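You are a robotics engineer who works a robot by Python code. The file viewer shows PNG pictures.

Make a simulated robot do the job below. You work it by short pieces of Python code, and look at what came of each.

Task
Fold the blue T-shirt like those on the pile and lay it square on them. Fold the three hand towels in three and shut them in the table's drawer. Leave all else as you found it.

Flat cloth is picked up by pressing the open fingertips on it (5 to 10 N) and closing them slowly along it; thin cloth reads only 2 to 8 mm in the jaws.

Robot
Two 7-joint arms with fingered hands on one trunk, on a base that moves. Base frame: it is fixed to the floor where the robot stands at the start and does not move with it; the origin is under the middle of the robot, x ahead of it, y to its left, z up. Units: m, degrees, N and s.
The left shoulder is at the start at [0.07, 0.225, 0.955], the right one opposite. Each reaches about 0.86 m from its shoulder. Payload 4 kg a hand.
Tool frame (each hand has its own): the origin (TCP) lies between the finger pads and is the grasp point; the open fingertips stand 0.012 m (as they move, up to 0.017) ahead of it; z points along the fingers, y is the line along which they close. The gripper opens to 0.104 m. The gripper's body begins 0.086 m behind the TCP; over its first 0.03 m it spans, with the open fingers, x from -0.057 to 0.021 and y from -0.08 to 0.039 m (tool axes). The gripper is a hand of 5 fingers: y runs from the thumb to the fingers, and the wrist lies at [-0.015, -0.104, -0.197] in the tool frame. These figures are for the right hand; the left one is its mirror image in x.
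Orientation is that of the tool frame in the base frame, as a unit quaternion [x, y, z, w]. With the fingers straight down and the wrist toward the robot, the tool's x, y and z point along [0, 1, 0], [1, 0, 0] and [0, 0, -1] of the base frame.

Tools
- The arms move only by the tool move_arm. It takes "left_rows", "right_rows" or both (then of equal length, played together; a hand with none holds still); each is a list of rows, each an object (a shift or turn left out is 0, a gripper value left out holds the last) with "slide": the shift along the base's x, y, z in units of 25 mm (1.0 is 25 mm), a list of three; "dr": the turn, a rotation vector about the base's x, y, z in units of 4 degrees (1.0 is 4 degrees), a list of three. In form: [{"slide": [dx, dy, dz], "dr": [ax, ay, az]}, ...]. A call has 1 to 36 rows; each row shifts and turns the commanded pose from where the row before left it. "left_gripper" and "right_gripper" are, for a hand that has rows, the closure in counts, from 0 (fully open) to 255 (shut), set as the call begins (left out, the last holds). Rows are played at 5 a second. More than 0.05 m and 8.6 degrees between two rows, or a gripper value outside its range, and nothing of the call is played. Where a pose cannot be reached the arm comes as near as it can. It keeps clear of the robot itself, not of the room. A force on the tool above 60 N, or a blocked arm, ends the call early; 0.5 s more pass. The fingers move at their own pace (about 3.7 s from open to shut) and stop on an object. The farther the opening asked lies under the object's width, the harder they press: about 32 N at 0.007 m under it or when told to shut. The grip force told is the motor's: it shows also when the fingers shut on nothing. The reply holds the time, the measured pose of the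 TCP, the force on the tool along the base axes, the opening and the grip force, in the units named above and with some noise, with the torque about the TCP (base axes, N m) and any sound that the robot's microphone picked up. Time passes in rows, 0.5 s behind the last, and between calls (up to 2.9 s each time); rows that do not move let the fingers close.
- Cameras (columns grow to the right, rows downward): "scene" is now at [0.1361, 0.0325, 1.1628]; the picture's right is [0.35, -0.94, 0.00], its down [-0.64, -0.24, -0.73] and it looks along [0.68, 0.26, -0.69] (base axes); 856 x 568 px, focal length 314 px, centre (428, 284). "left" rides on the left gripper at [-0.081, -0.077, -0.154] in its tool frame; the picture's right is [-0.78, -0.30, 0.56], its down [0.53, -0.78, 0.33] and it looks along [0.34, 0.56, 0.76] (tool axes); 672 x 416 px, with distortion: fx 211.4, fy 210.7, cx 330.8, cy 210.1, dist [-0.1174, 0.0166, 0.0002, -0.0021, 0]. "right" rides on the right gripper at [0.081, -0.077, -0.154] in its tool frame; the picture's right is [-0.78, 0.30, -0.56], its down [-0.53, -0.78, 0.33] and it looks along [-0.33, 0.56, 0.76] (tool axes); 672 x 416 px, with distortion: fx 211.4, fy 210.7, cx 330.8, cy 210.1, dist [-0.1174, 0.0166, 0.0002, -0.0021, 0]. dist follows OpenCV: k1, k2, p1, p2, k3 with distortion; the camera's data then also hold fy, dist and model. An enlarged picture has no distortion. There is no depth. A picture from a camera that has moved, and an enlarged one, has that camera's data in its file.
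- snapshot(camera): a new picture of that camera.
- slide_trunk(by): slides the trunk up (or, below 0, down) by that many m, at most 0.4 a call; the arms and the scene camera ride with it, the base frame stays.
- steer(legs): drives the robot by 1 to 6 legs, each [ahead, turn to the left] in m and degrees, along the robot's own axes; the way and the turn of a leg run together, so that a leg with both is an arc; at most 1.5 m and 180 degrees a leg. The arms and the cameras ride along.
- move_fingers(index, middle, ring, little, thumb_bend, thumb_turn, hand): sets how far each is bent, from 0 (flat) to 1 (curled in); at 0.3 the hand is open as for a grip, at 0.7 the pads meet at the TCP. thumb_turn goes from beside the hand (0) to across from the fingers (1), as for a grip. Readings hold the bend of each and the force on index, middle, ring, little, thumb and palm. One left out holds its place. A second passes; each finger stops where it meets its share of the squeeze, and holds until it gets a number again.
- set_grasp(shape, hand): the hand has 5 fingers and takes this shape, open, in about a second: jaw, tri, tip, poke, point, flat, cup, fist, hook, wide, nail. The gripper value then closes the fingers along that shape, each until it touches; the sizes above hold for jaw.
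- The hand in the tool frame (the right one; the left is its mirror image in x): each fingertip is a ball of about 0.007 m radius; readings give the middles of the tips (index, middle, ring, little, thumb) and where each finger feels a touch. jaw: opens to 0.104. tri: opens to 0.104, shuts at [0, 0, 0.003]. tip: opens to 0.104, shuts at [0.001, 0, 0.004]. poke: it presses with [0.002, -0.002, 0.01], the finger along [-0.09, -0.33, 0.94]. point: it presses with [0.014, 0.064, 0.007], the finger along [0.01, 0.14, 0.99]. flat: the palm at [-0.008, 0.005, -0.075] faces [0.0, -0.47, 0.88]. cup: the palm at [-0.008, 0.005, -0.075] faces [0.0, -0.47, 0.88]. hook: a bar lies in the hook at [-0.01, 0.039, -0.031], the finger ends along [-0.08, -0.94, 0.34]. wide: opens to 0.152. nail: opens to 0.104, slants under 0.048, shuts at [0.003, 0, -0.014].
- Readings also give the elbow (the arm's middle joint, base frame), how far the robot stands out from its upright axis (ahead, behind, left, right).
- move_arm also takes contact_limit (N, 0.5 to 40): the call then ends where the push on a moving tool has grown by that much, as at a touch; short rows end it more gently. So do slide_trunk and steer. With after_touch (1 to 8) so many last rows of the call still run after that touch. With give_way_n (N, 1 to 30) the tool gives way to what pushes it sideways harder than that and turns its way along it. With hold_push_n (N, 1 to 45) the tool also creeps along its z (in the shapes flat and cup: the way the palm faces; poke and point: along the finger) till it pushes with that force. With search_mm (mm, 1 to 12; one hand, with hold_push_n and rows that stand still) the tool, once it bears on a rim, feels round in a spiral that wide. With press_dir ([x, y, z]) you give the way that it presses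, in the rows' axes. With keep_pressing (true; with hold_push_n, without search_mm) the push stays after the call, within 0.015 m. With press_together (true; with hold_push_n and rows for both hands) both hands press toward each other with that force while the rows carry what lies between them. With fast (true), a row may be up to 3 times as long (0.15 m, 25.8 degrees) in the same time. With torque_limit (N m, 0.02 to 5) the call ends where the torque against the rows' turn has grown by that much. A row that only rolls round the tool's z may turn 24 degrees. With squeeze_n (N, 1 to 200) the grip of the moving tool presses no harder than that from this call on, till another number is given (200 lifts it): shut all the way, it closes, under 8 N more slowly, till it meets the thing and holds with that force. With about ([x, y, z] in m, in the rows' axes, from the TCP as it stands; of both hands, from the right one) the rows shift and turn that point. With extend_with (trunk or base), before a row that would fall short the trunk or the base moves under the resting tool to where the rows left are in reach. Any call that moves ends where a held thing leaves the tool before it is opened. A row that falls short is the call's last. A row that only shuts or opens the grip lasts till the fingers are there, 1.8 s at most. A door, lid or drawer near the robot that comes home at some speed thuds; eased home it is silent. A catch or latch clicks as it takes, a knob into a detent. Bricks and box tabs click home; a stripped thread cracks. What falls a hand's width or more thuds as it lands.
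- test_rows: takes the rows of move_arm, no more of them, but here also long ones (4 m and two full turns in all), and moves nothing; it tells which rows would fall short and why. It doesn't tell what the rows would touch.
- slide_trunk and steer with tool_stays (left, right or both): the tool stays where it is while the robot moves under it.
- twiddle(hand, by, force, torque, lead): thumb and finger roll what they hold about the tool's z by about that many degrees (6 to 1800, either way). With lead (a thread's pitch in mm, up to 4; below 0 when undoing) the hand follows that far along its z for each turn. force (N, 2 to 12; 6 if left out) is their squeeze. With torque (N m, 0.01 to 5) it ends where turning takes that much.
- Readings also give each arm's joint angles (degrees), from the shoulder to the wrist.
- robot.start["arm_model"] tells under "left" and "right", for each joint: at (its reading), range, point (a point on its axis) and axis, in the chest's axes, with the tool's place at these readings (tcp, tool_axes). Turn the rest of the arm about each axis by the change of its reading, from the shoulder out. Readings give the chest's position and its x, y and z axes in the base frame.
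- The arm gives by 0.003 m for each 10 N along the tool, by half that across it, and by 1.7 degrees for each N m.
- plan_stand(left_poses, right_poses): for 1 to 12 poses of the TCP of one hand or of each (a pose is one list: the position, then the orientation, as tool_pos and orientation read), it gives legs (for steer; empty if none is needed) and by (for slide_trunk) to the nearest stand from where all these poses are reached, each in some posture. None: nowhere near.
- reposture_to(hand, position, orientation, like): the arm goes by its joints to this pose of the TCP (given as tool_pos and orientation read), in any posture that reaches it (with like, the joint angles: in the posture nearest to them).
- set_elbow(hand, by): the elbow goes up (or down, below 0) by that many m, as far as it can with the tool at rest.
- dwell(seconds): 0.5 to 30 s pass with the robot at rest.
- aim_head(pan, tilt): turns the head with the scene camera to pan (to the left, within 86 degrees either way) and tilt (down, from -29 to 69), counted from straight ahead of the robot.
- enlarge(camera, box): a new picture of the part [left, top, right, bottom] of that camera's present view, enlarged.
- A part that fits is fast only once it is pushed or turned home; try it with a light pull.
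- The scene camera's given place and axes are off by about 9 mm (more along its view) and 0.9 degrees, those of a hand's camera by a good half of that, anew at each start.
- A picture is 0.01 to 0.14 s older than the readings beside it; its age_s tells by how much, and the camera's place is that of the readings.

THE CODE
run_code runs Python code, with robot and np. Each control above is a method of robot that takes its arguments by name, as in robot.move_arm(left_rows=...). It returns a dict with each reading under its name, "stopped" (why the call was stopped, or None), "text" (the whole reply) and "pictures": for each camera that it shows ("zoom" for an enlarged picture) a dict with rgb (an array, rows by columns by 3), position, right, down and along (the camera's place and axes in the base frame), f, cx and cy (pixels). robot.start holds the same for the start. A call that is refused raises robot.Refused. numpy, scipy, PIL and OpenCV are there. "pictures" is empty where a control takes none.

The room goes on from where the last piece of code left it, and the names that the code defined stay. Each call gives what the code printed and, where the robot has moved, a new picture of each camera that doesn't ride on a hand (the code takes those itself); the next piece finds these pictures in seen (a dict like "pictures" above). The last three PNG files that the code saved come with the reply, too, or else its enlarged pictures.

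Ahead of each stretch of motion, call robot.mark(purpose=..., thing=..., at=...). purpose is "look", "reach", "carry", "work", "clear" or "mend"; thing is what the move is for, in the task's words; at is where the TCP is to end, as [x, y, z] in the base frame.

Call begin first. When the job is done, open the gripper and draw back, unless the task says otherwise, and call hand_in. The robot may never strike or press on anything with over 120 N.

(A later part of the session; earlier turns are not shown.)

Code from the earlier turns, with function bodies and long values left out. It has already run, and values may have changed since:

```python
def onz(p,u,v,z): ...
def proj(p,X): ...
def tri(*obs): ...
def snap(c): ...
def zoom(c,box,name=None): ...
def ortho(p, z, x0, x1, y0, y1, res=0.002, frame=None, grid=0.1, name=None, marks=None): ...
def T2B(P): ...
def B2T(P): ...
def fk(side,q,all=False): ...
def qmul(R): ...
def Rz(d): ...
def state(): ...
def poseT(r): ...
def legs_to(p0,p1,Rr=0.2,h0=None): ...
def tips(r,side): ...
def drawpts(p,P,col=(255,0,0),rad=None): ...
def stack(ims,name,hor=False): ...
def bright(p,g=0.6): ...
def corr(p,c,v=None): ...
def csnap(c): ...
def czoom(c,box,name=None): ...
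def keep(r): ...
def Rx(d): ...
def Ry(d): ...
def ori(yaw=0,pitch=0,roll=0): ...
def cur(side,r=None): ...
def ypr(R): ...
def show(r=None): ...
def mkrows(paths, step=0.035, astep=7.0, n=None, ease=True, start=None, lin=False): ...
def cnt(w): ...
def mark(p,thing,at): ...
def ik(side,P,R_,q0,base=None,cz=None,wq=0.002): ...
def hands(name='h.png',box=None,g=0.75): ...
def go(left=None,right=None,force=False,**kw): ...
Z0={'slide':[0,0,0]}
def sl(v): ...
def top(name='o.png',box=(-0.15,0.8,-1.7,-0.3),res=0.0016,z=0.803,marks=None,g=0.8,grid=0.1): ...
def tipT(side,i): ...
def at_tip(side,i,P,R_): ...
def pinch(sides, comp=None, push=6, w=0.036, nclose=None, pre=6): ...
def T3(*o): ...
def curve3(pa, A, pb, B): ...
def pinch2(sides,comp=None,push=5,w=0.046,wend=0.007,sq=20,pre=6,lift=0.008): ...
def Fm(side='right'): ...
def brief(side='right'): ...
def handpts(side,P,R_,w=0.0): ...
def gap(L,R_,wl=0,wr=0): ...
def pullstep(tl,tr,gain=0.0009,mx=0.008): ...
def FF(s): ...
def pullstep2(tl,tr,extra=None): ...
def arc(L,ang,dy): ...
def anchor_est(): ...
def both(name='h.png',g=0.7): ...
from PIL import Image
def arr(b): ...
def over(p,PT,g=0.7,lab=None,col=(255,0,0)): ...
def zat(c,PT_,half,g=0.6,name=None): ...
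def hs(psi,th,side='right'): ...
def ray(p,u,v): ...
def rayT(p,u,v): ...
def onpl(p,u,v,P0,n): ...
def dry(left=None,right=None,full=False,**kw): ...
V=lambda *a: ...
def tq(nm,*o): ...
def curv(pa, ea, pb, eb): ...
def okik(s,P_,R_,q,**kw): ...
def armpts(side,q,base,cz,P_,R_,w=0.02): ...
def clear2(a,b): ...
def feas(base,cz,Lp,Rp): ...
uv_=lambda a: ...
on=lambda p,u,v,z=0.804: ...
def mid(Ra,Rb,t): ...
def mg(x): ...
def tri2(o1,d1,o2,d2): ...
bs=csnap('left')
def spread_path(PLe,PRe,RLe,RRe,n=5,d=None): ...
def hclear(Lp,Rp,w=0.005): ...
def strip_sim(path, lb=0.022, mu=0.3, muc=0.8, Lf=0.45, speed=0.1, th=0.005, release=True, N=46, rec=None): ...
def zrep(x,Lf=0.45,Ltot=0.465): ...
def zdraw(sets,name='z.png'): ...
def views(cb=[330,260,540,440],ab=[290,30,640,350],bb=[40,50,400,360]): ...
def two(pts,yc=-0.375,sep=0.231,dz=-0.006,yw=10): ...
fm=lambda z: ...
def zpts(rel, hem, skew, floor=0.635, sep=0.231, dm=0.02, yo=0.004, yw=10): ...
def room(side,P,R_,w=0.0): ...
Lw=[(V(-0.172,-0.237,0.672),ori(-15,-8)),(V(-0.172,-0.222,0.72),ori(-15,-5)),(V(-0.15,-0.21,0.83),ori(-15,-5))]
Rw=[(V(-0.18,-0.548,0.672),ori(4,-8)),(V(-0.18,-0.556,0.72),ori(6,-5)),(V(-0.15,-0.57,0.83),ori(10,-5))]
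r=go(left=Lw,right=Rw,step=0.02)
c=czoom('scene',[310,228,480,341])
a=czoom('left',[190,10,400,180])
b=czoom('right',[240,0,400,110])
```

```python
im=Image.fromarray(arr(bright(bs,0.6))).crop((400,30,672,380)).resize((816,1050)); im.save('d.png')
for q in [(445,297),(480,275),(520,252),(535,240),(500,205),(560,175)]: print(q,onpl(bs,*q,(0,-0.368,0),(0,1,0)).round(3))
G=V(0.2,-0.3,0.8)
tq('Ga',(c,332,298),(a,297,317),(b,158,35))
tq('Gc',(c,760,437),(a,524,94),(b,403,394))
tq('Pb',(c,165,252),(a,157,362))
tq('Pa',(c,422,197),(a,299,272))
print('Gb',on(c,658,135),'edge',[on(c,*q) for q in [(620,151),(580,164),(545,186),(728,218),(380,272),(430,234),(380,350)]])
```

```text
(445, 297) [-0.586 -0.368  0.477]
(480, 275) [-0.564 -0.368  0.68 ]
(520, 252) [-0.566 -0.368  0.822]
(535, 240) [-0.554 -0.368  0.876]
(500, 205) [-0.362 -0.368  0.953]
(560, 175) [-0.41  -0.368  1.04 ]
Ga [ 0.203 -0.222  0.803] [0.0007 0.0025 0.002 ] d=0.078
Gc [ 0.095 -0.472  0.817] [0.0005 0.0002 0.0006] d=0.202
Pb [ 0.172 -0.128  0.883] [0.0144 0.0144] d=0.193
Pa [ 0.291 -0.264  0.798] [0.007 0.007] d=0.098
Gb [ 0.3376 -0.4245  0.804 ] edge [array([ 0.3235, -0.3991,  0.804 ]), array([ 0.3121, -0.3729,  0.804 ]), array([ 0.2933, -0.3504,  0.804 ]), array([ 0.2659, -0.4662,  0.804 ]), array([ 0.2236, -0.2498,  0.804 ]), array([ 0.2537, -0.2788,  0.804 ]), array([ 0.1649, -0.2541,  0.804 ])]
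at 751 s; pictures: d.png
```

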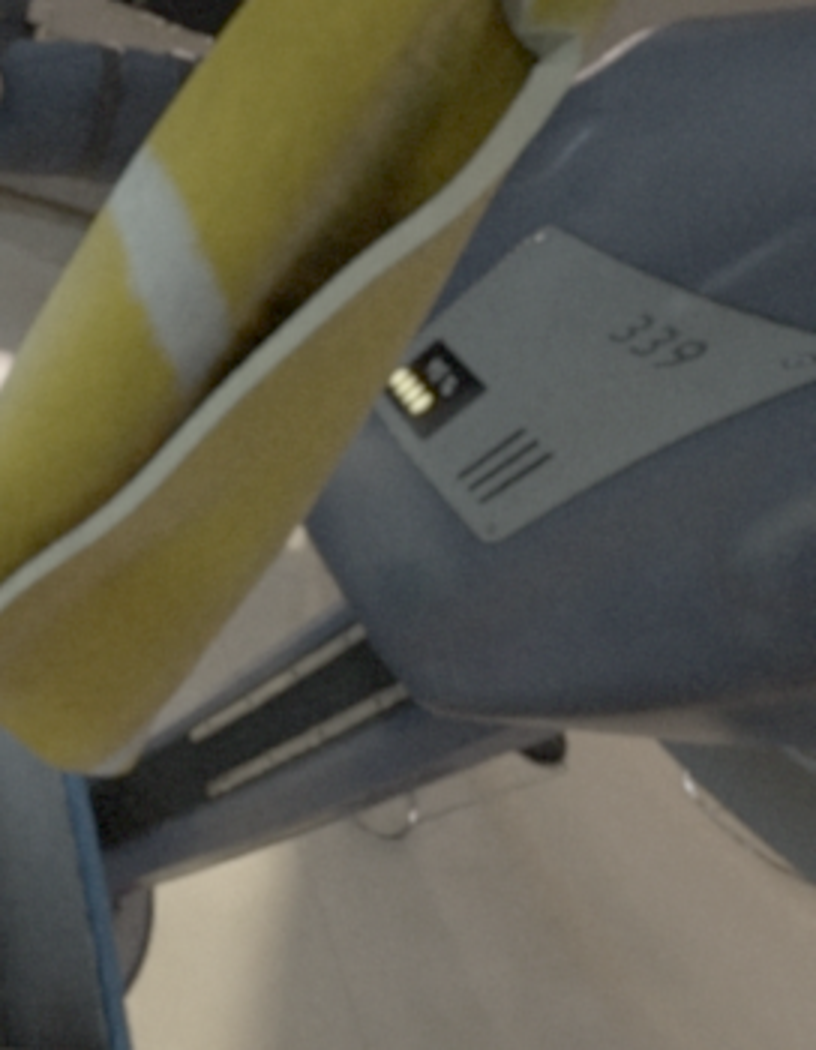

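```python
def corner_pose(side,C,nrm,toe=19,ds=0.049,dl=0.017,pitch=3.5,z=0.816):
    # C corner, nrm: outward normal of the short edge (deg); thumb on the cloth, fingers outside the short edge
    sg=1 if side=='right' else -1
    n_=uv_(nrm); e=uv_(nrm+sg*90); th=V(C[0],C[1],0)-n_*ds+e*dl; yaw=nrm+sg*toe
    P_=th+uv_(yaw)*0.033; P_[2]=z
    return P_,ori(yaw,pitch)
LG=corner_pose('left',(0.203,-0.222),38); RG=corner_pose('right',(0.3376,-0.4245),29)
print(LG[0],RG[0],hclear(LG,RG,0.05))
for bx,cz in ((-0.36,1.377),(-0.36,1.33),(-0.38,1.30),(-0.40,1.25)):
    print(bx,cz,np.round(feas(np.array([bx,-0.368,0]),cz,LG,RG),3))
```

```text
[ 0.20605583 -0.25481985  0.816     ] [ 0.30858318 -0.40886336  0.816     ] -0.001
-0.36 1.377 [ 3.2623e+01 -1.2962e+01 -1.0000e-03]
-0.36 1.33 [ 3.5147e+01  9.8670e+00 -1.0000e-03]
-0.38 1.3 [ 3.5231e+01 -6.4800e-01 -1.0000e-03]
-0.4 1.25 [ 3.4752e+01  5.3370e+00 -1.0000e-03]
at 751 s; pictures: none, as the robot has not moved
```

```python
def cp2(side,C,nrm,toe,roll,**kw):
    P_,R_=corner_pose(side,C,nrm,toe,**kw); sg=1 if side=='right' else -1
    return P_,ori(nrm+sg*toe,kw.get('pitch',3.5),sg*roll)
LG=cp2('left',(0.203,-0.222),38,23,3,ds=0.048,dl=0.015); RG=cp2('right',(0.3376,-0.4245),29,22,3,ds=0.048,dl=0.015)
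print(LG[0],RG[0],hclear(LG,RG,0.05),RG[1][:,2],np.round(feas(np.array([-0.355,-0.368,0]),1.32,LG,RG),3))
mark('reach','green hand towel',(LG[0]+RG[0])/2)
Lw=[(V(-0.08,-0.22,0.93),ori(-5,-5)),(V(0.02,-0.235,0.98),ori(8,-5))]; Rw=[(V(-0.05,-0.54,0.93),ori(25,-5)),(V(0.10,-0.46,0.98),ori(45,-5))]
r=go(left=Lw,right=Rw,lg=cnt(0.05),rg=cnt(0.05),quiet=True)
r=keep(robot.steer(legs=[[0.16,0.2]]))
r=keep(robot.slide_trunk(by=-0.057)); show()
c=zat('scene',V(0.25,-0.32,0.8),70,0.7,'c.png'); both('h.png',0.7)
```

```text
[ 0.20628596 -0.25483088  0.816     ] [ 0.30911368 -0.40900575  0.816     ] 0.028 [-0.07903912 -0.01444252 -0.99676689] [3.76e+01 7.79e+00 2.80e-02]
t 757.3 stopped: None | base [-0.356 -0.368 -0.1  ] chest z 1.3191
  left [ 0.1791 -0.2337  0.9241] ypr [ 8.1 -4.7 -0.2] F [ 0.9 -2.   0.1] w 0.049 g 0.0 ff [0.1, 0.0, 0.0, 0.0, 0.1, 0.1] q [64.4, 38.5, -96.8, 107.4, 19.9, -73.5, 94.2] elb [-0.04  0.04  1.2 ]
  right [ 0.2592 -0.4591  0.9227] ypr [45.  -5.3  0.1] F [ 1.5 -0.9 -1. ] w 0.0493 g 0.2 ff [0.1, 0.1, 0.0, 0.0, 0.0, 0.0] q [46.3, 29.4, -57.5, 80.1, 57.2, -47.8, -7.2] elb [-0.06 -0.74  1.12]
at 757 s; pictures: scene, c.png, h.png
```

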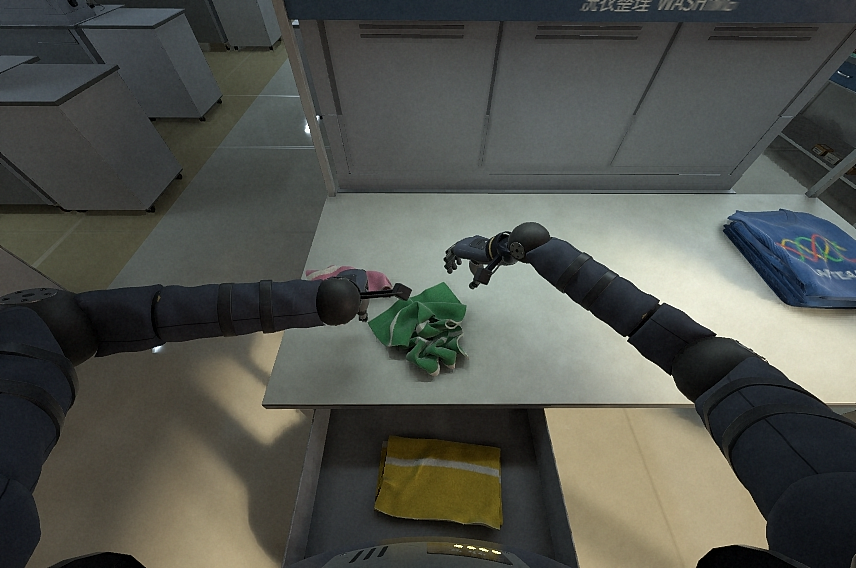

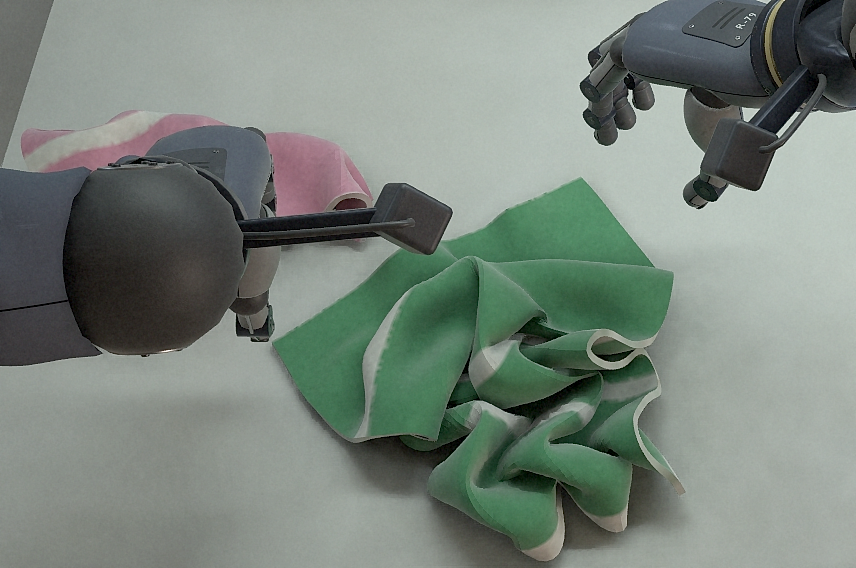

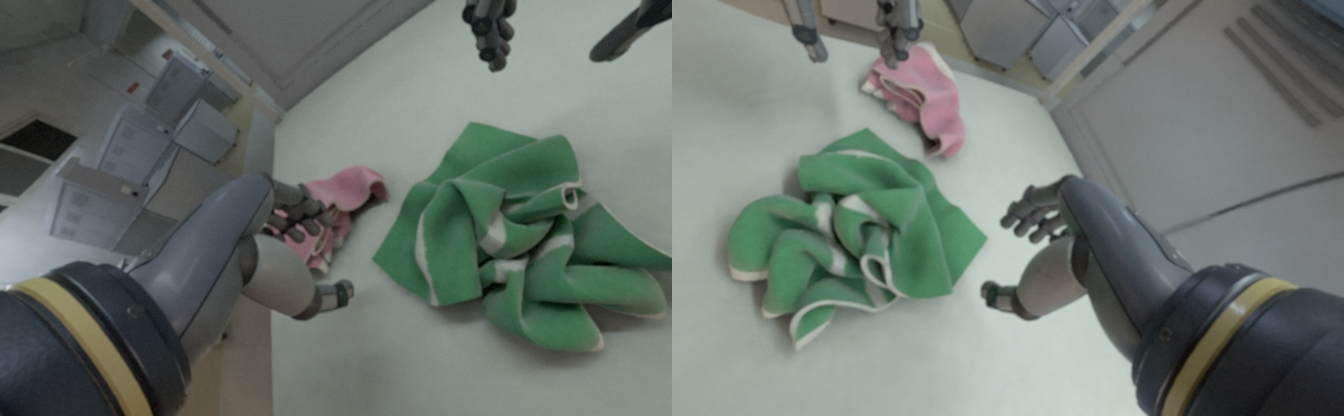

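```python
a=czoom('left',[340,100,600,320]); Image.fromarray(arr(bright(a,0.7))).save('a.png')
b=czoom('right',[130,100,350,310]); Image.fromarray(arr(bright(b,0.7))).save('b.png')
al=csnap('left'); br=csnap('right')
G=V(0.25,-0.3,0.8)
tq('Ga',(c,272,343),(al,373,258),(br,195,128)); tq('Gb',(c,582,178),(al,471,122),(br,315,238))
print(on(al,373,258),on(br,315,238))
print('Ga short',[on(al,*q) for q in [(385,235),(398,214)]],'long',[on(al,*q) for q in [(395,281),(415,296)]])
print('Gb short',[on(br,*q) for q in [(303,224),(291,209)]],'long',[on(br,*q) for q in [(300,260),(283,281)]])
tq('fold tip',(c,673,271),(br,281,294),(al,567,136))
```

```text
Ga [ 0.203 -0.224  0.804] [0.0023 0.0021 0.0015] d=0.090
Gb [ 0.334 -0.425  0.806] [0.002  0.0005 0.0015] d=0.150
[ 0.2032 -0.226   0.804 ] [ 0.3329 -0.4252  0.804 ]
Ga short [array([ 0.2281, -0.2517,  0.804 ]), array([ 0.2498, -0.2786,  0.804 ])] long [array([ 0.1647, -0.2467,  0.804 ]), array([ 0.1411, -0.2648,  0.804 ])]
Gb short [array([ 0.3211, -0.3988,  0.804 ]), array([ 0.3099, -0.3711,  0.804 ])] long [array([ 0.2941, -0.4496,  0.804 ]), array([ 0.259 , -0.4681,  0.804 ])]
fold tip [ 0.236 -0.479  0.833] [0.0028 0.0025 0.0044] d=0.183
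at 757 s; pictures: a.png, b.png
```

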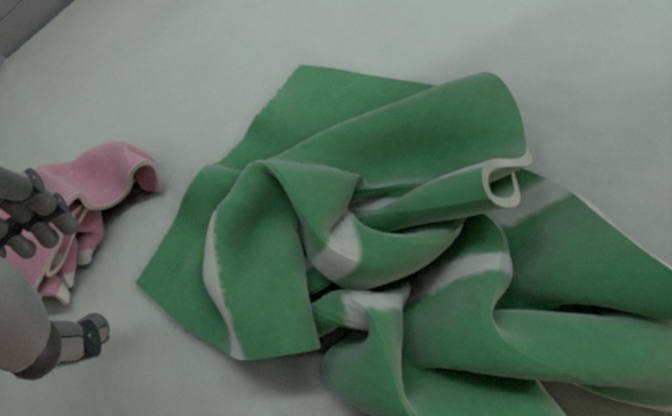

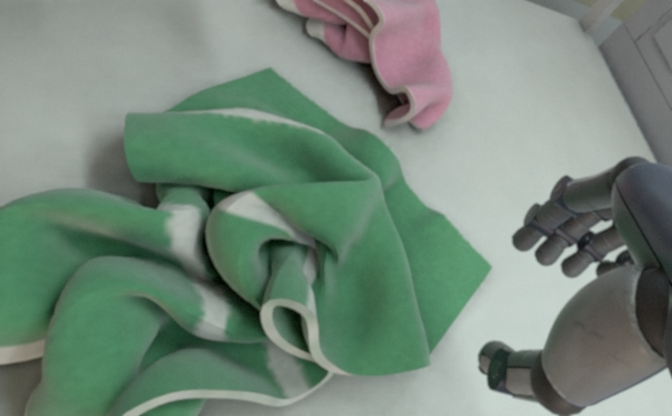

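```python
LG=cp2('left',(0.203,-0.225),38,23,2,ds=0.047,dl=0.016); RG=cp2('right',(0.333,-0.4252),27,22,2,ds=0.047,dl=0.016)
up=lambda p,h:(p[0]+V(0,0,h),p[1])
print(hclear(LG,RG,0.05),dry(left=[up(LG,0.04),up(LG,-0.006)],right=[up(RG,0.04),up(RG,-0.006)]))
r=go(left=[up(LG,0.04),LG],right=[up(RG,0.04),RG],step=0.016,quiet=True)
r=keep(robot.move_arm(left_rows=[Z0]*7,right_rows=[Z0]*7,hold_push_n=8)); show()
print(B2T(tips(r,'left')).round(4),B2T(tips(r,'right')).round(4))
hands('h.png',box=[240,170,450,340])
```

```text
0.012 (6, 'every row is in reach')
t 761.8 stopped: None | base [-0.356 -0.368 -0.1  ] chest z 1.3196
  left [ 0.2075 -0.2584  0.8146] ypr [14.8  2.9 -2.1] F [ 2.5 -0.9  7.2] w 0.0504 g 0.0 ff [0.0, 4.4, 0.0, 0.0, 0.0, 0.0] q [55.9, 25.6, -95.2, 80.6, 23.4, -62.3, 94.6] elb [-0.03 -0.02  1.15]
  right [ 0.3057 -0.4067  0.8132] ypr [49.2  2.9  1.7] F [-1.4 -1.4  7. ] w 0.0482 g 0.0 ff [0.5, 5.2, 0.0, 0.0, 0.1, 0.0] q [54.4, -0.2, -55.6, 23.1, 71.4, -42.2, -43.2] elb [-0.01 -0.58  1.14]
   ["left joints allow a turn about the tool's z of: [60.0, -90.0]", "right joints allow a turn about the tool's z of: [0.0, 0.0]"]
[[ 0.2399 -0.2566  0.8101]
 [ 0.2347 -0.2397  0.8086]
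 [ 0.231  -0.2233  0.8117]
 [ 0.2304 -0.2081  0.823 ]
 [ 0.1755 -0.2674  0.8127]] [[ 0.3214 -0.3787  0.8073]
 [ 0.3339 -0.3907  0.8072]
 [ 0.3476 -0.4008  0.811 ]
 [ 0.3615 -0.4078  0.8238]
 [ 0.2838 -0.4318  0.81  ]]
at 762 s; pictures: scene, h.png
```

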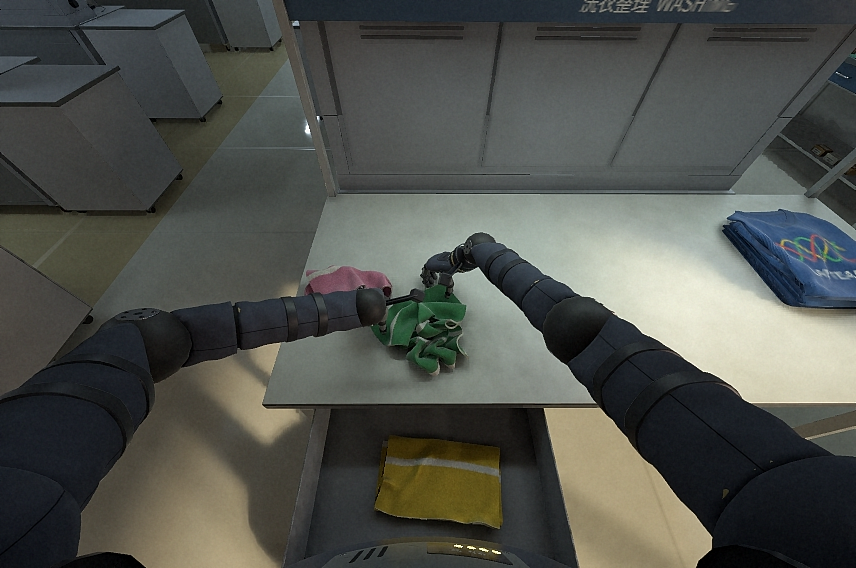

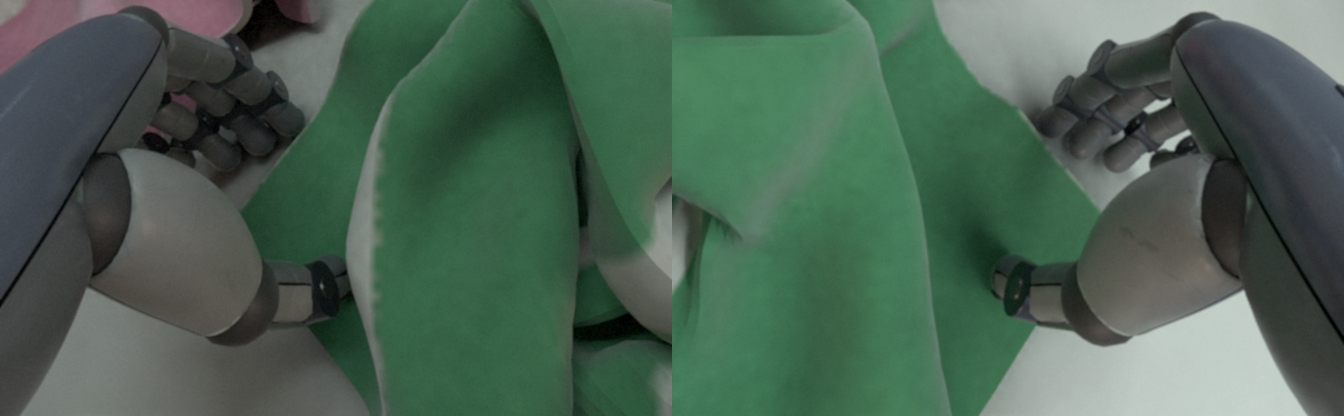

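```python
r=pinch2(['left','right'],push=8.5,w=0.05,pre=0,sq=20)
hands('h.png',box=[260,180,430,320])
```

```text
gathered [('left', 0.0031, 0.2, array([ 0.2073, -0.2592,  0.8138]), array([ 0.008 ,  0.007 , -0.0112])), ('right', 0.0042, 0.7, array([ 0.3051, -0.4066,  0.8123]), array([ 0.01  ,  0.0087, -0.0128]))]
t 766.8 stopped: None | base [-0.356 -0.368 -0.1  ] chest z 1.3196
  left [ 0.2069 -0.2581  0.8169] ypr [14.8  3.3 -2. ] F [ 0.9 -1.6 -0.1] w 0.0 g 20.0 ff [0.0, 0.0, 0.0, 0.0, 0.0, 0.0] q [56.0, 26.1, -94.8, 81.4, 23.9, -62.8, 94.2] elb [-0.03 -0.02  1.15]
  right [ 0.3046 -0.4074  0.8157] ypr [49.1  3.4  1.8] F [ 1.3 -0.7  0.1] w 0.0003 g 19.9 ff [0.0, 0.0, 0.1, 0.0, 0.0, 0.0] q [53.9, 1.3, -56.3, 26.6, 69.8, -43.2, -40.0] elb [-0.01 -0.59  1.13]
   ["left joints allow a turn about the tool's z of: [50.0, -90.0]", "right joints allow a turn about the tool's z of: [0.0, 0.0]"]
[('left', [[-0.0105, 0.0049, 0.004], [0.0109, 0.0045, 0.0022], [-0.0032, -0.0087, 0.0022]]), ('right', [[0.008, 0.0075, 0.004], [-0.0107, 0.0083, 0.0043], [-0.0015, -0.0086, 0.0031]])]
at 767 s; pictures: scene, h.png
```

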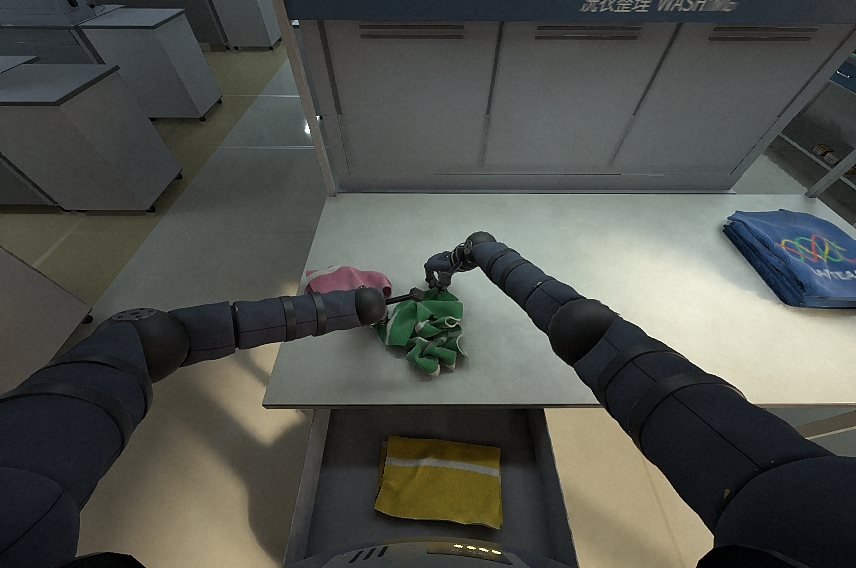

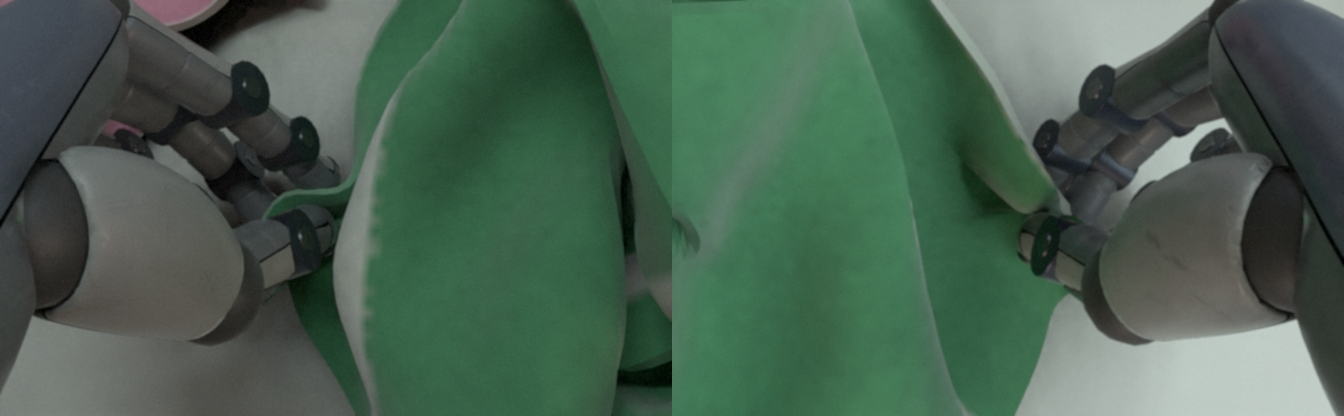

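```python
pL,RL=cur('left'); pR,RR=cur('right')
Lw=[(pL+V(0,0,0.04),RL),(V(0.185,-0.262,0.98),ori(3,-8)),(V(0.14,-0.272,1.17),ori(-12,-25))]
Rw=[(pR+V(-0.003,0,0.04),RR),(V(0.245,-0.45,0.98),ori(35,-8)),(V(0.14,-0.484,1.17),ori(12,-25))]
print([hclear(l,r_) for l,r_ in zip(Lw,Rw)],[np.linalg.norm(l[0]-r_[0]).round(3) for l,r_ in zip(Lw,Rw)])
mark('carry','green hand towel',V(-0.01,-0.38,1.13))
r=go(left=Lw,right=Rw,step=0.025); brief('left'); brief('right')
both('h.png')
```

```text
[0.011, 0.034, 0.048] [np.float64(0.177), np.float64(0.197), np.float64(0.212)]
t 771.2 stopped: None | base [-0.356 -0.368 -0.1  ] chest z 1.3208
  left [ 0.1384 -0.2747  1.1702] ypr [-11.8 -24.8  -0.2] F [ 2.  -7.4  0.4] w 0.0 g 20.2 ff [0.0, 0.0, 0.1, 0.1, 0.0, 0.1] q [82.8, 47.9, -86.1, 138.2, 24.9, -80.8, 82.2] elb [-0.05  0.09  1.29]
  right [ 0.1388 -0.4828  1.1705] ypr [ 12.  -25.2   0.4] F [ 3.8  7.8 -4.6] w 0.0 g 20.1 ff [0.1, 0.0, 0.0, 0.1, 0.1, 0.0] q [43.0, 38.4, -42.7, 139.2, 18.6, -89.5, 50.8] elb [-0.09 -0.79  1.14]
   ["left joints allow a turn about the tool's z of: [250.0, -80.0]", "right joints allow a turn about the tool's z of: [30.0, -250.0]"]
left [ 0.1384 -0.2747  1.1702] F [ 2.  -7.4  0.4] g 20.2 tips y [ 0.0071  0.0033 -0.0064] 
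right [ 0.1388 -0.4828  1.1705] F [ 3.8  7.8 -4.6] g 20.1 tips y [ 0.0066  0.008  -0.0087]
at 771 s; pictures: scene, h.png
```

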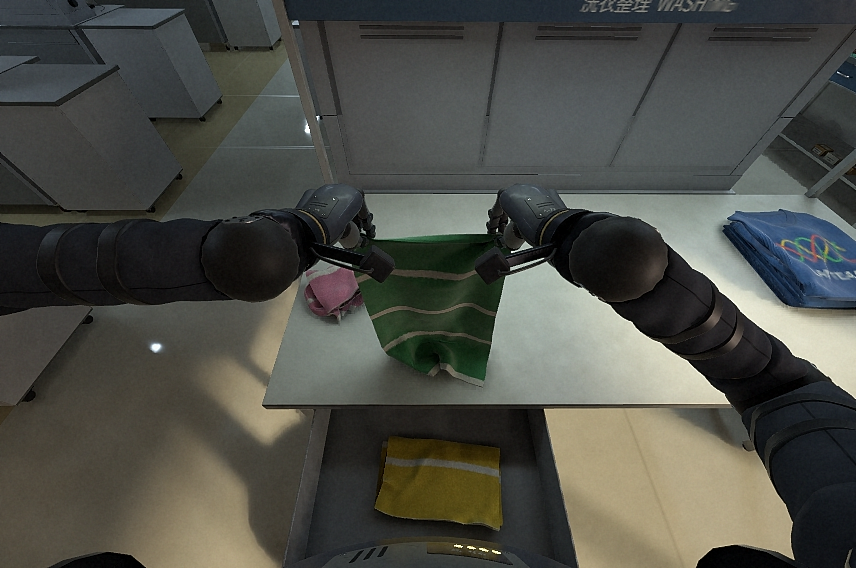

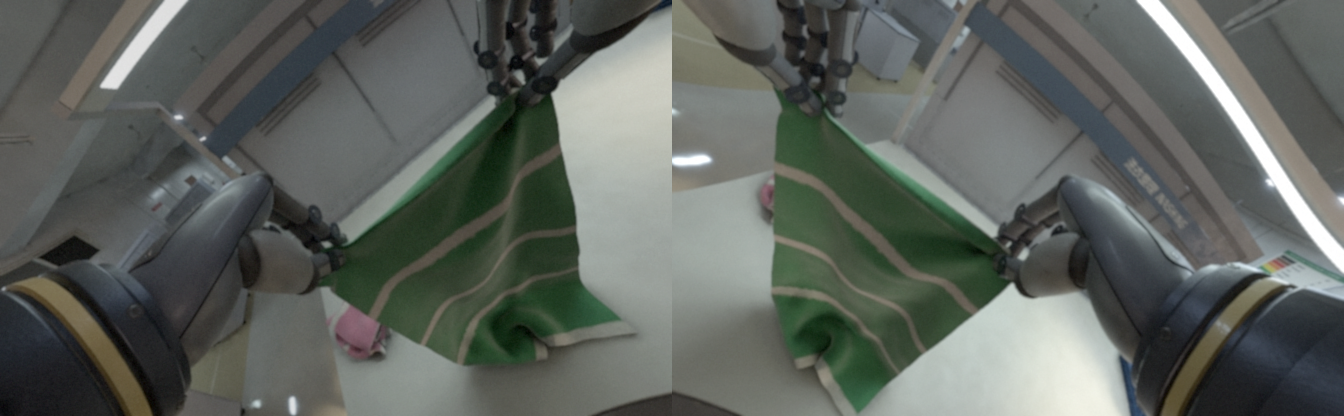

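```python
r=go(left=[(V(0.14,-0.290,1.19),ori(-15,-18))],right=[(V(0.14,-0.490,1.19),ori(15,-18))],step=0.012,quiet=True)
r=keep(robot.slide_trunk(by=0.06))
r=keep(robot.steer(legs=[[-0.17,0]])); show()
c,a,b=views(cb=[330,200,540,420])
```

```text
t 777.0 stopped: None | base [-0.525 -0.368  0.1  ] chest z 1.38
  left [-0.0301 -0.2886  1.2513] ypr [-15.1 -18.4   0.1] F [ 2.6 -4.   0.9] w 0.0 g 19.8 ff [0.0, 0.0, 0.0, 0.1, 0.1, 0.1] q [88.7, 45.2, -83.0, 133.5, 40.2, -79.4, 76.1] elb [-0.21  0.08  1.38]
  right [-0.0309 -0.4916  1.2505] ypr [ 14.7 -17.8  -0.2] F [ 3.2  1.9 -1.8] w 0.0 g 19.6 ff [0.1, 0.1, 0.0, 0.0, 0.1, 0.0] q [50.4, 38.2, -39.2, 135.3, 33.9, -94.7, 47.0] elb [-0.24 -0.79  1.22]
at 778 s; pictures: scene, c.png, a.png, b.png
```

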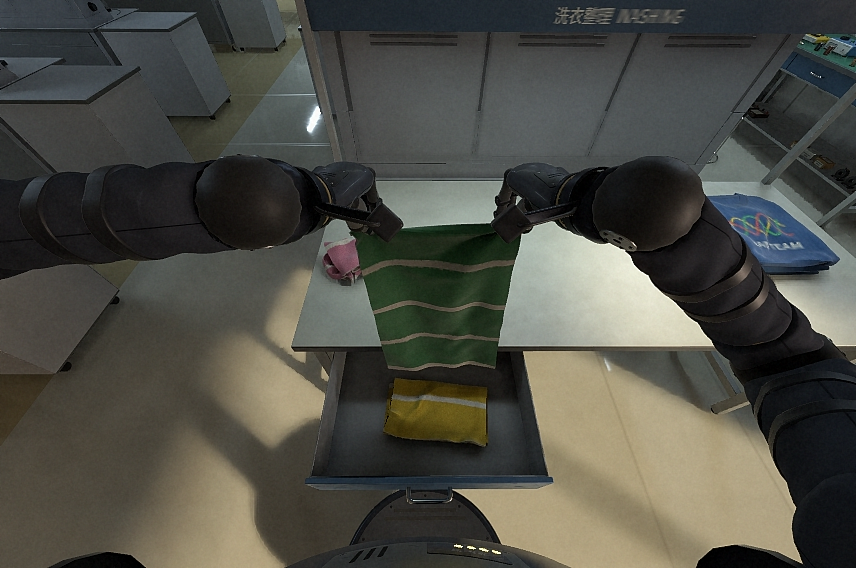

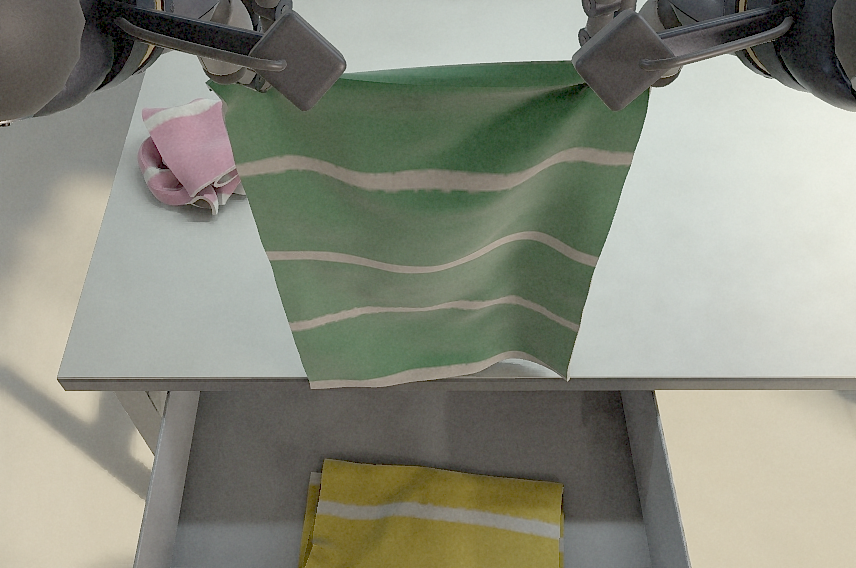

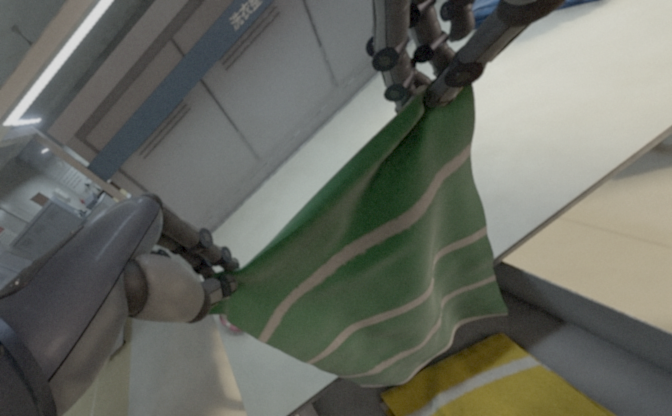

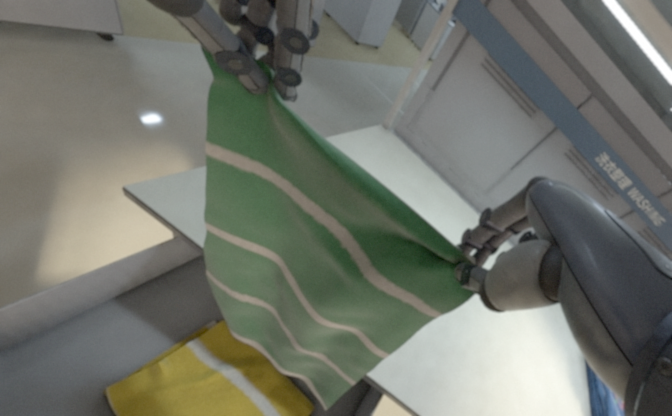

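```python
G=cur('left')[0]
tq('BL',(c,310,389),(a,362,386),(b,232,337)); tq('s3L',(c,291,327),(a,338,376),(b,208,272)); tq('s2L',(c,269,256),(a,310,362),(b,205,227)); tq('s1L',(c,238,171),(a,263,340),(b,206,149))
G=cur('right')[0]
tq('BR',(c,567,380),(a,508,315),(b,327,410)); tq('s3R',(c,578,329),(a,496,278),(b,355,383)); tq('s2R',(c,596,263),(a,486,231),(b,388,355)); tq('s1R',(c,632,158),(a,470,150),(b,441,314))
tq('Bm',(c,515,353),(a,458,322))
y=czoom('scene',[360,360,520,466]); Image.fromarray(arr(bright(y,0.5))).save('c.png')
```

```text
BL [-0.071 -0.311  0.898] [0.0241 0.0271 0.051 ] d=0.356
s3L [-0.061 -0.285  0.992] [0.0087 0.0073 0.0156] d=0.261
s2L [-0.06  -0.28   1.088] [0.0106 0.004  0.0141] d=0.167
s1L [-0.05  -0.268  1.172] [0.0077 0.0009 0.0074] d=0.085
BR [-0.097 -0.502  0.963] [0.0104 0.0196 0.0176] d=0.295
s3R [-0.073 -0.509  1.008] [0.0084 0.0123 0.0117] d=0.247
s2R [-0.055 -0.514  1.077] [0.006  0.0074 0.0065] d=0.177
s1R [-0.036 -0.52   1.173] [0.0035 0.0044 0.0009] d=0.082
Bm [-0.08  -0.448  0.987] [0.0133 0.0133] d=0.271
at 781 s; pictures: c.png
```

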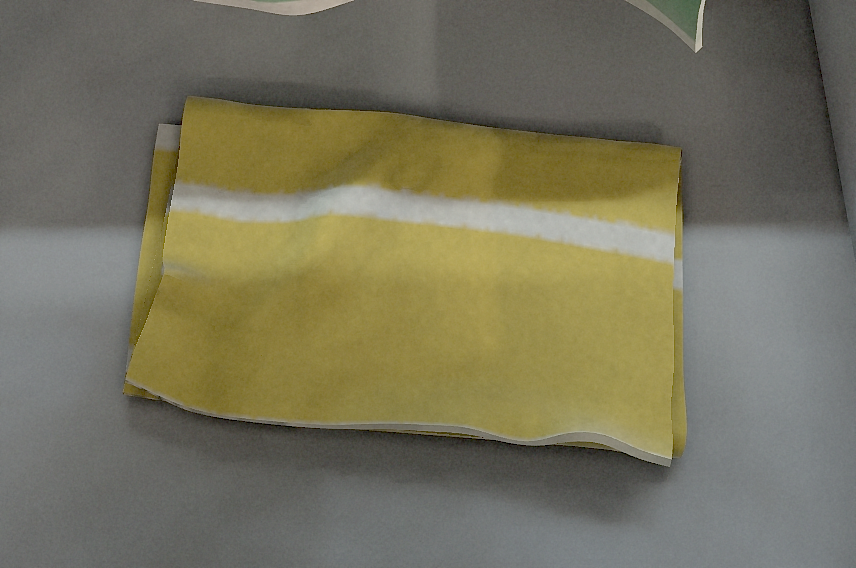

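```python
print([on(y,*q,0.652) for q in [(188,97),(681,149),(671,464),(126,380)]])
c,a,b=views(cb=[330,200,540,420])
```

```text
[array([-0.0311, -0.2804,  0.652 ]), array([-0.0621, -0.5533,  0.652 ]), array([-0.2184, -0.529 ,  0.652 ]), array([-0.1781, -0.2573,  0.652 ])]
at 784 s; pictures: c.png, a.png, b.png
```

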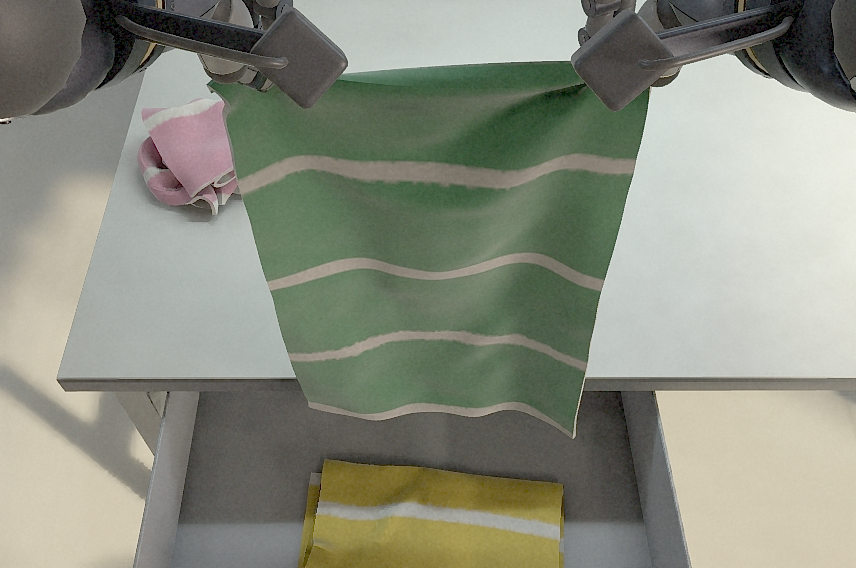

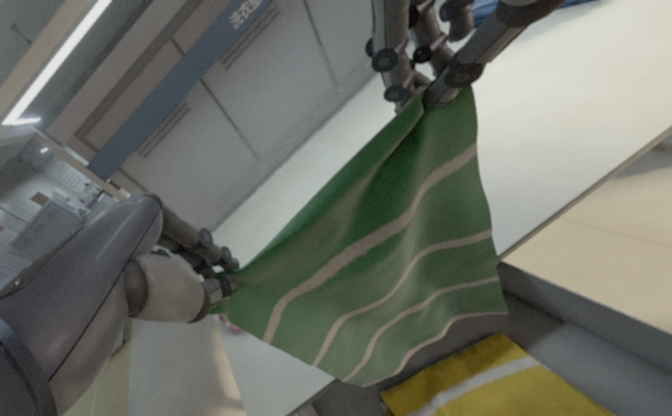

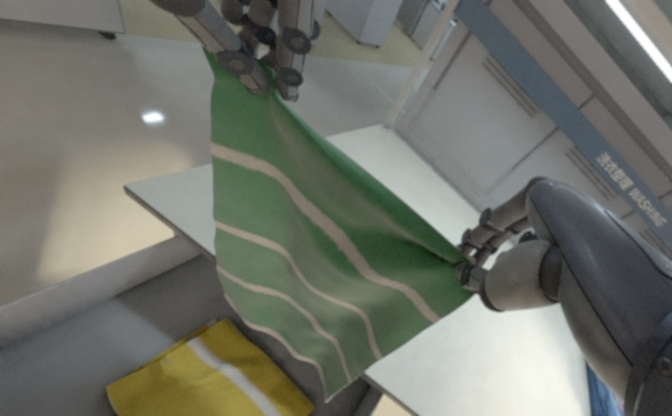

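```python
G=cur('left')[0]
tq('BL',(c,309,407),(a,361,386),(b,226,299)); tq('s3L',(c,290,357),(a,344,379),(b,218,268)); tq('s2L',(c,270,286),(a,315,364),(b,214,224)); tq('s1L',(c,240,187),(a,268,342),(b,212,150))
G=cur('right')[0]
tq('BR',(c,574,437),(a,508,314),(b,326,402)); tq('s3R',(c,586,366),(a,499,279),(b,350,384)); tq('s2R',(c,602,285),(a,491,233),(b,379,358)); tq('s1R',(c,635,166),(a,476,150),(b,435,319))
tq('Bm',(c,515,405),(a,455,320))
tq('TL',(c,210,85),(b,204,50)); tq('TR',(c,649,88),(a,472,87))
```

```text
BL [-0.036 -0.277  0.795] [0.0044 0.0035 0.0068] d=0.456
s3L [-0.046 -0.273  0.927] [0.0025 0.0003 0.0022] d=0.325
s2L [-0.048 -0.271  1.046] [0.0022 0.001  0.002 ] d=0.207
s1L [-0.047 -0.266  1.16 ] [0.0035 0.0016 0.0019] d=0.096
BR [-0.075 -0.536  0.817] [0.0012 0.0021 0.0009] d=0.438
s3R [-0.064 -0.527  0.943] [0.0018 0.0022 0.0022] d=0.312
s2R [-0.057 -0.518  1.059] [0.0024 0.0016 0.0009] d=0.195
s1R [-0.042 -0.518  1.173] [0.004  0.0022 0.002 ] d=0.083
Bm [-0.045 -0.479  0.825] [0.0024 0.0024] d=0.426
TL [-0.046 -0.262  1.248] [0.0036 0.0036] d=0.230
TR [-0.039 -0.515  1.236] [0.005 0.005] d=0.028
at 784 s; pictures: none, as the robot has not moved
```

```python
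hemG=(-0.043,-0.408); kwG=dict(floor=0.655,sep=0.199,dm=0.015,yo=0.002,yw=15)
rel0=[(0.018,0.53,-12,0),(0.030,0.463,-8,0)]
rel1=[(0.010,0.449,-8,0),(-0.022,0.441,-6,0),(-0.06,0.418,-3,0),(-0.098,0.375,0,0),(-0.135,0.332,0,0)]
W=zpts(rel0+rel1,hemG,-5.5,**kwG); print([hclear(l,r_) for l,r_ in zip(W['left'],W['right'])],dry(**W,step=0.018))
mark('work','green hand towel',V(-0.178,-0.395,0.987))
r=go(**zpts(rel0,hemG,-5.5,**kwG),step=0.016,still=2)
c,a,b=views(cb=[330,250,540,450])
```

```text
[0.038, 0.033, 0.033, 0.03, 0.026, 0.021, 0.021] (22, 'every row is in reach')
t 786.8 stopped: None | base [-0.525 -0.368  0.1  ] chest z 1.379
  left [-0.0016 -0.3102  1.1247] ypr [-20.2  -7.9  -0.1] F [ 0.2 -1.5  1.5] w 0.0 g 20.3 ff [0.0, 0.0, 0.0, 0.0, 0.0, 0.0] q [77.8, 39.7, -90.1, 118.9, 36.6, -66.9, 69.0] elb [-0.2   0.05  1.32]
  right [-0.0211 -0.5082  1.1094] ypr [ 9.5 -7.9 -0. ] F [0.7 1.2 1.4] w 0.0 g 19.7 ff [0.0, 0.1, 0.1, 0.1, 0.1, 0.1] q [36.2, 39.8, -45.6, 126.4, 23.7, -84.9, 48.3] elb [-0.29 -0.8   1.18]
   ["left joints allow a turn about the tool's z of: [220.0, -110.0]", "right joints allow a turn about the tool's z of: [40.0, -230.0]"]
at 788 s; pictures: scene, c.png, a.png, b.png
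```

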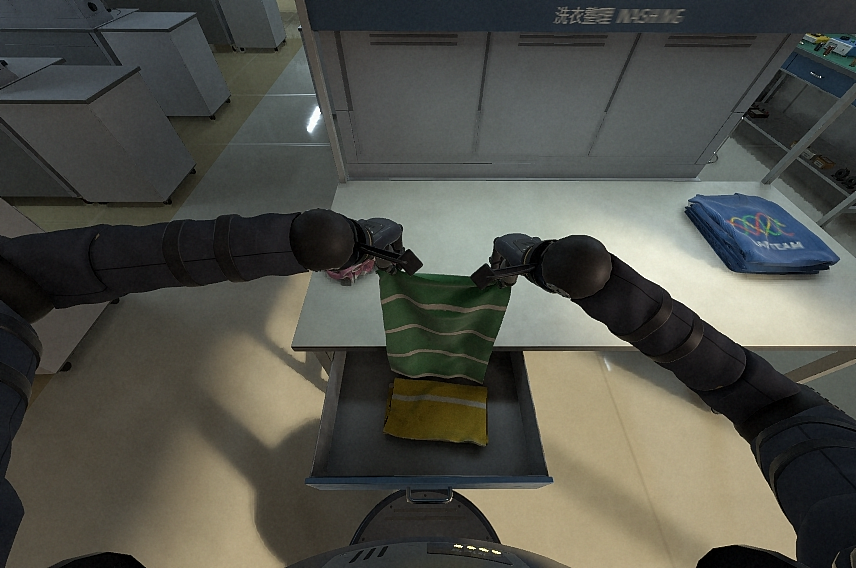

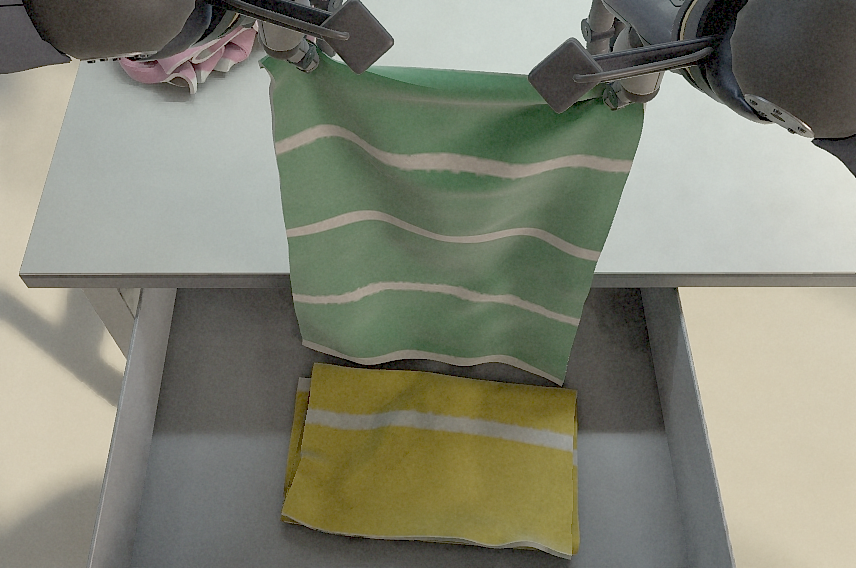

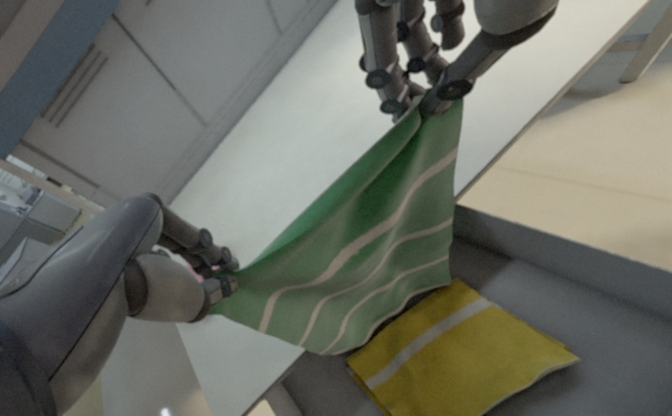

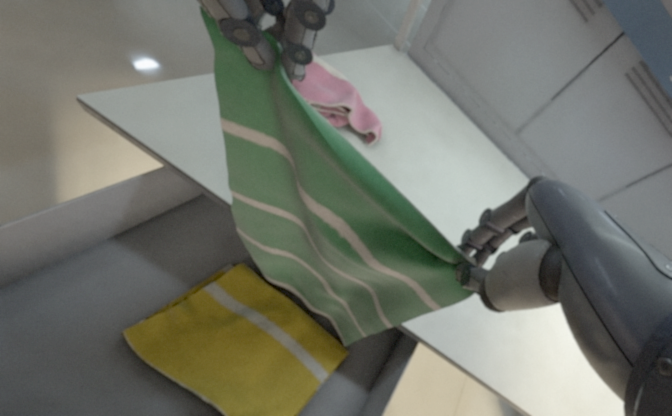

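```python
G=cur('left')[0]; tq('BL',(c,303,344),(b,269,281)); tq('BR',(c,562,384),(a,450,285),(b,346,346)); tq('Yfar',(c,577,390),(a,457,279),(b,349,353)); tq('YfarL',(c,314,363),(a,347,360),(b,243,264))
r=go(**zpts(rel1,hemG,-5.5,**kwG),step=0.016)
c,a,b=views(cb=[320,330,550,490])
```

```text
BL [-0.027 -0.303  0.664] [0.0359 0.0359] d=0.462
BR [-0.064 -0.534  0.672] [0.0022 0.0065 0.0043] d=0.508
Yfar [-0.068 -0.55   0.667] [0.0016 0.0027 0.0012] d=0.521
YfarL [-0.036 -0.282  0.664] [0.0015 0.0009 0.0011] d=0.463
t 791.4 stopped: None | base [-0.525 -0.368  0.1  ] chest z 1.3797
  left [-0.1678 -0.2937  0.9942] ypr [-20.4  -0.1   0.1] F [ 1.8 -2.7  2. ] w 0.0 g 20.2 ff [0.0, 0.0, 0.0, 0.1, 0.0, 0.0] q [58.9, 42.1, -103.7, 133.9, 11.9, -76.4, 83.7] elb [-0.24  0.06  1.24]
  right [-0.1865 -0.4913  0.9795] ypr [ 9.5 -0.2  0.1] F [ 1.6 -0.2  1.1] w 0.0 g 20.1 ff [0.1, 0.0, 0.0, 0.1, 0.0, 0.1] q [12.3, 44.5, -60.7, 136.9, -0.8, -81.8, 61.9] elb [-0.39 -0.81  1.14]
   ["left joints allow a turn about the tool's z of: [70.0, -80.0]", "right joints allow a turn about the tool's z of: [70.0, -300.0]"]
at 792 s; pictures: scene, c.png, a.png, b.png
```

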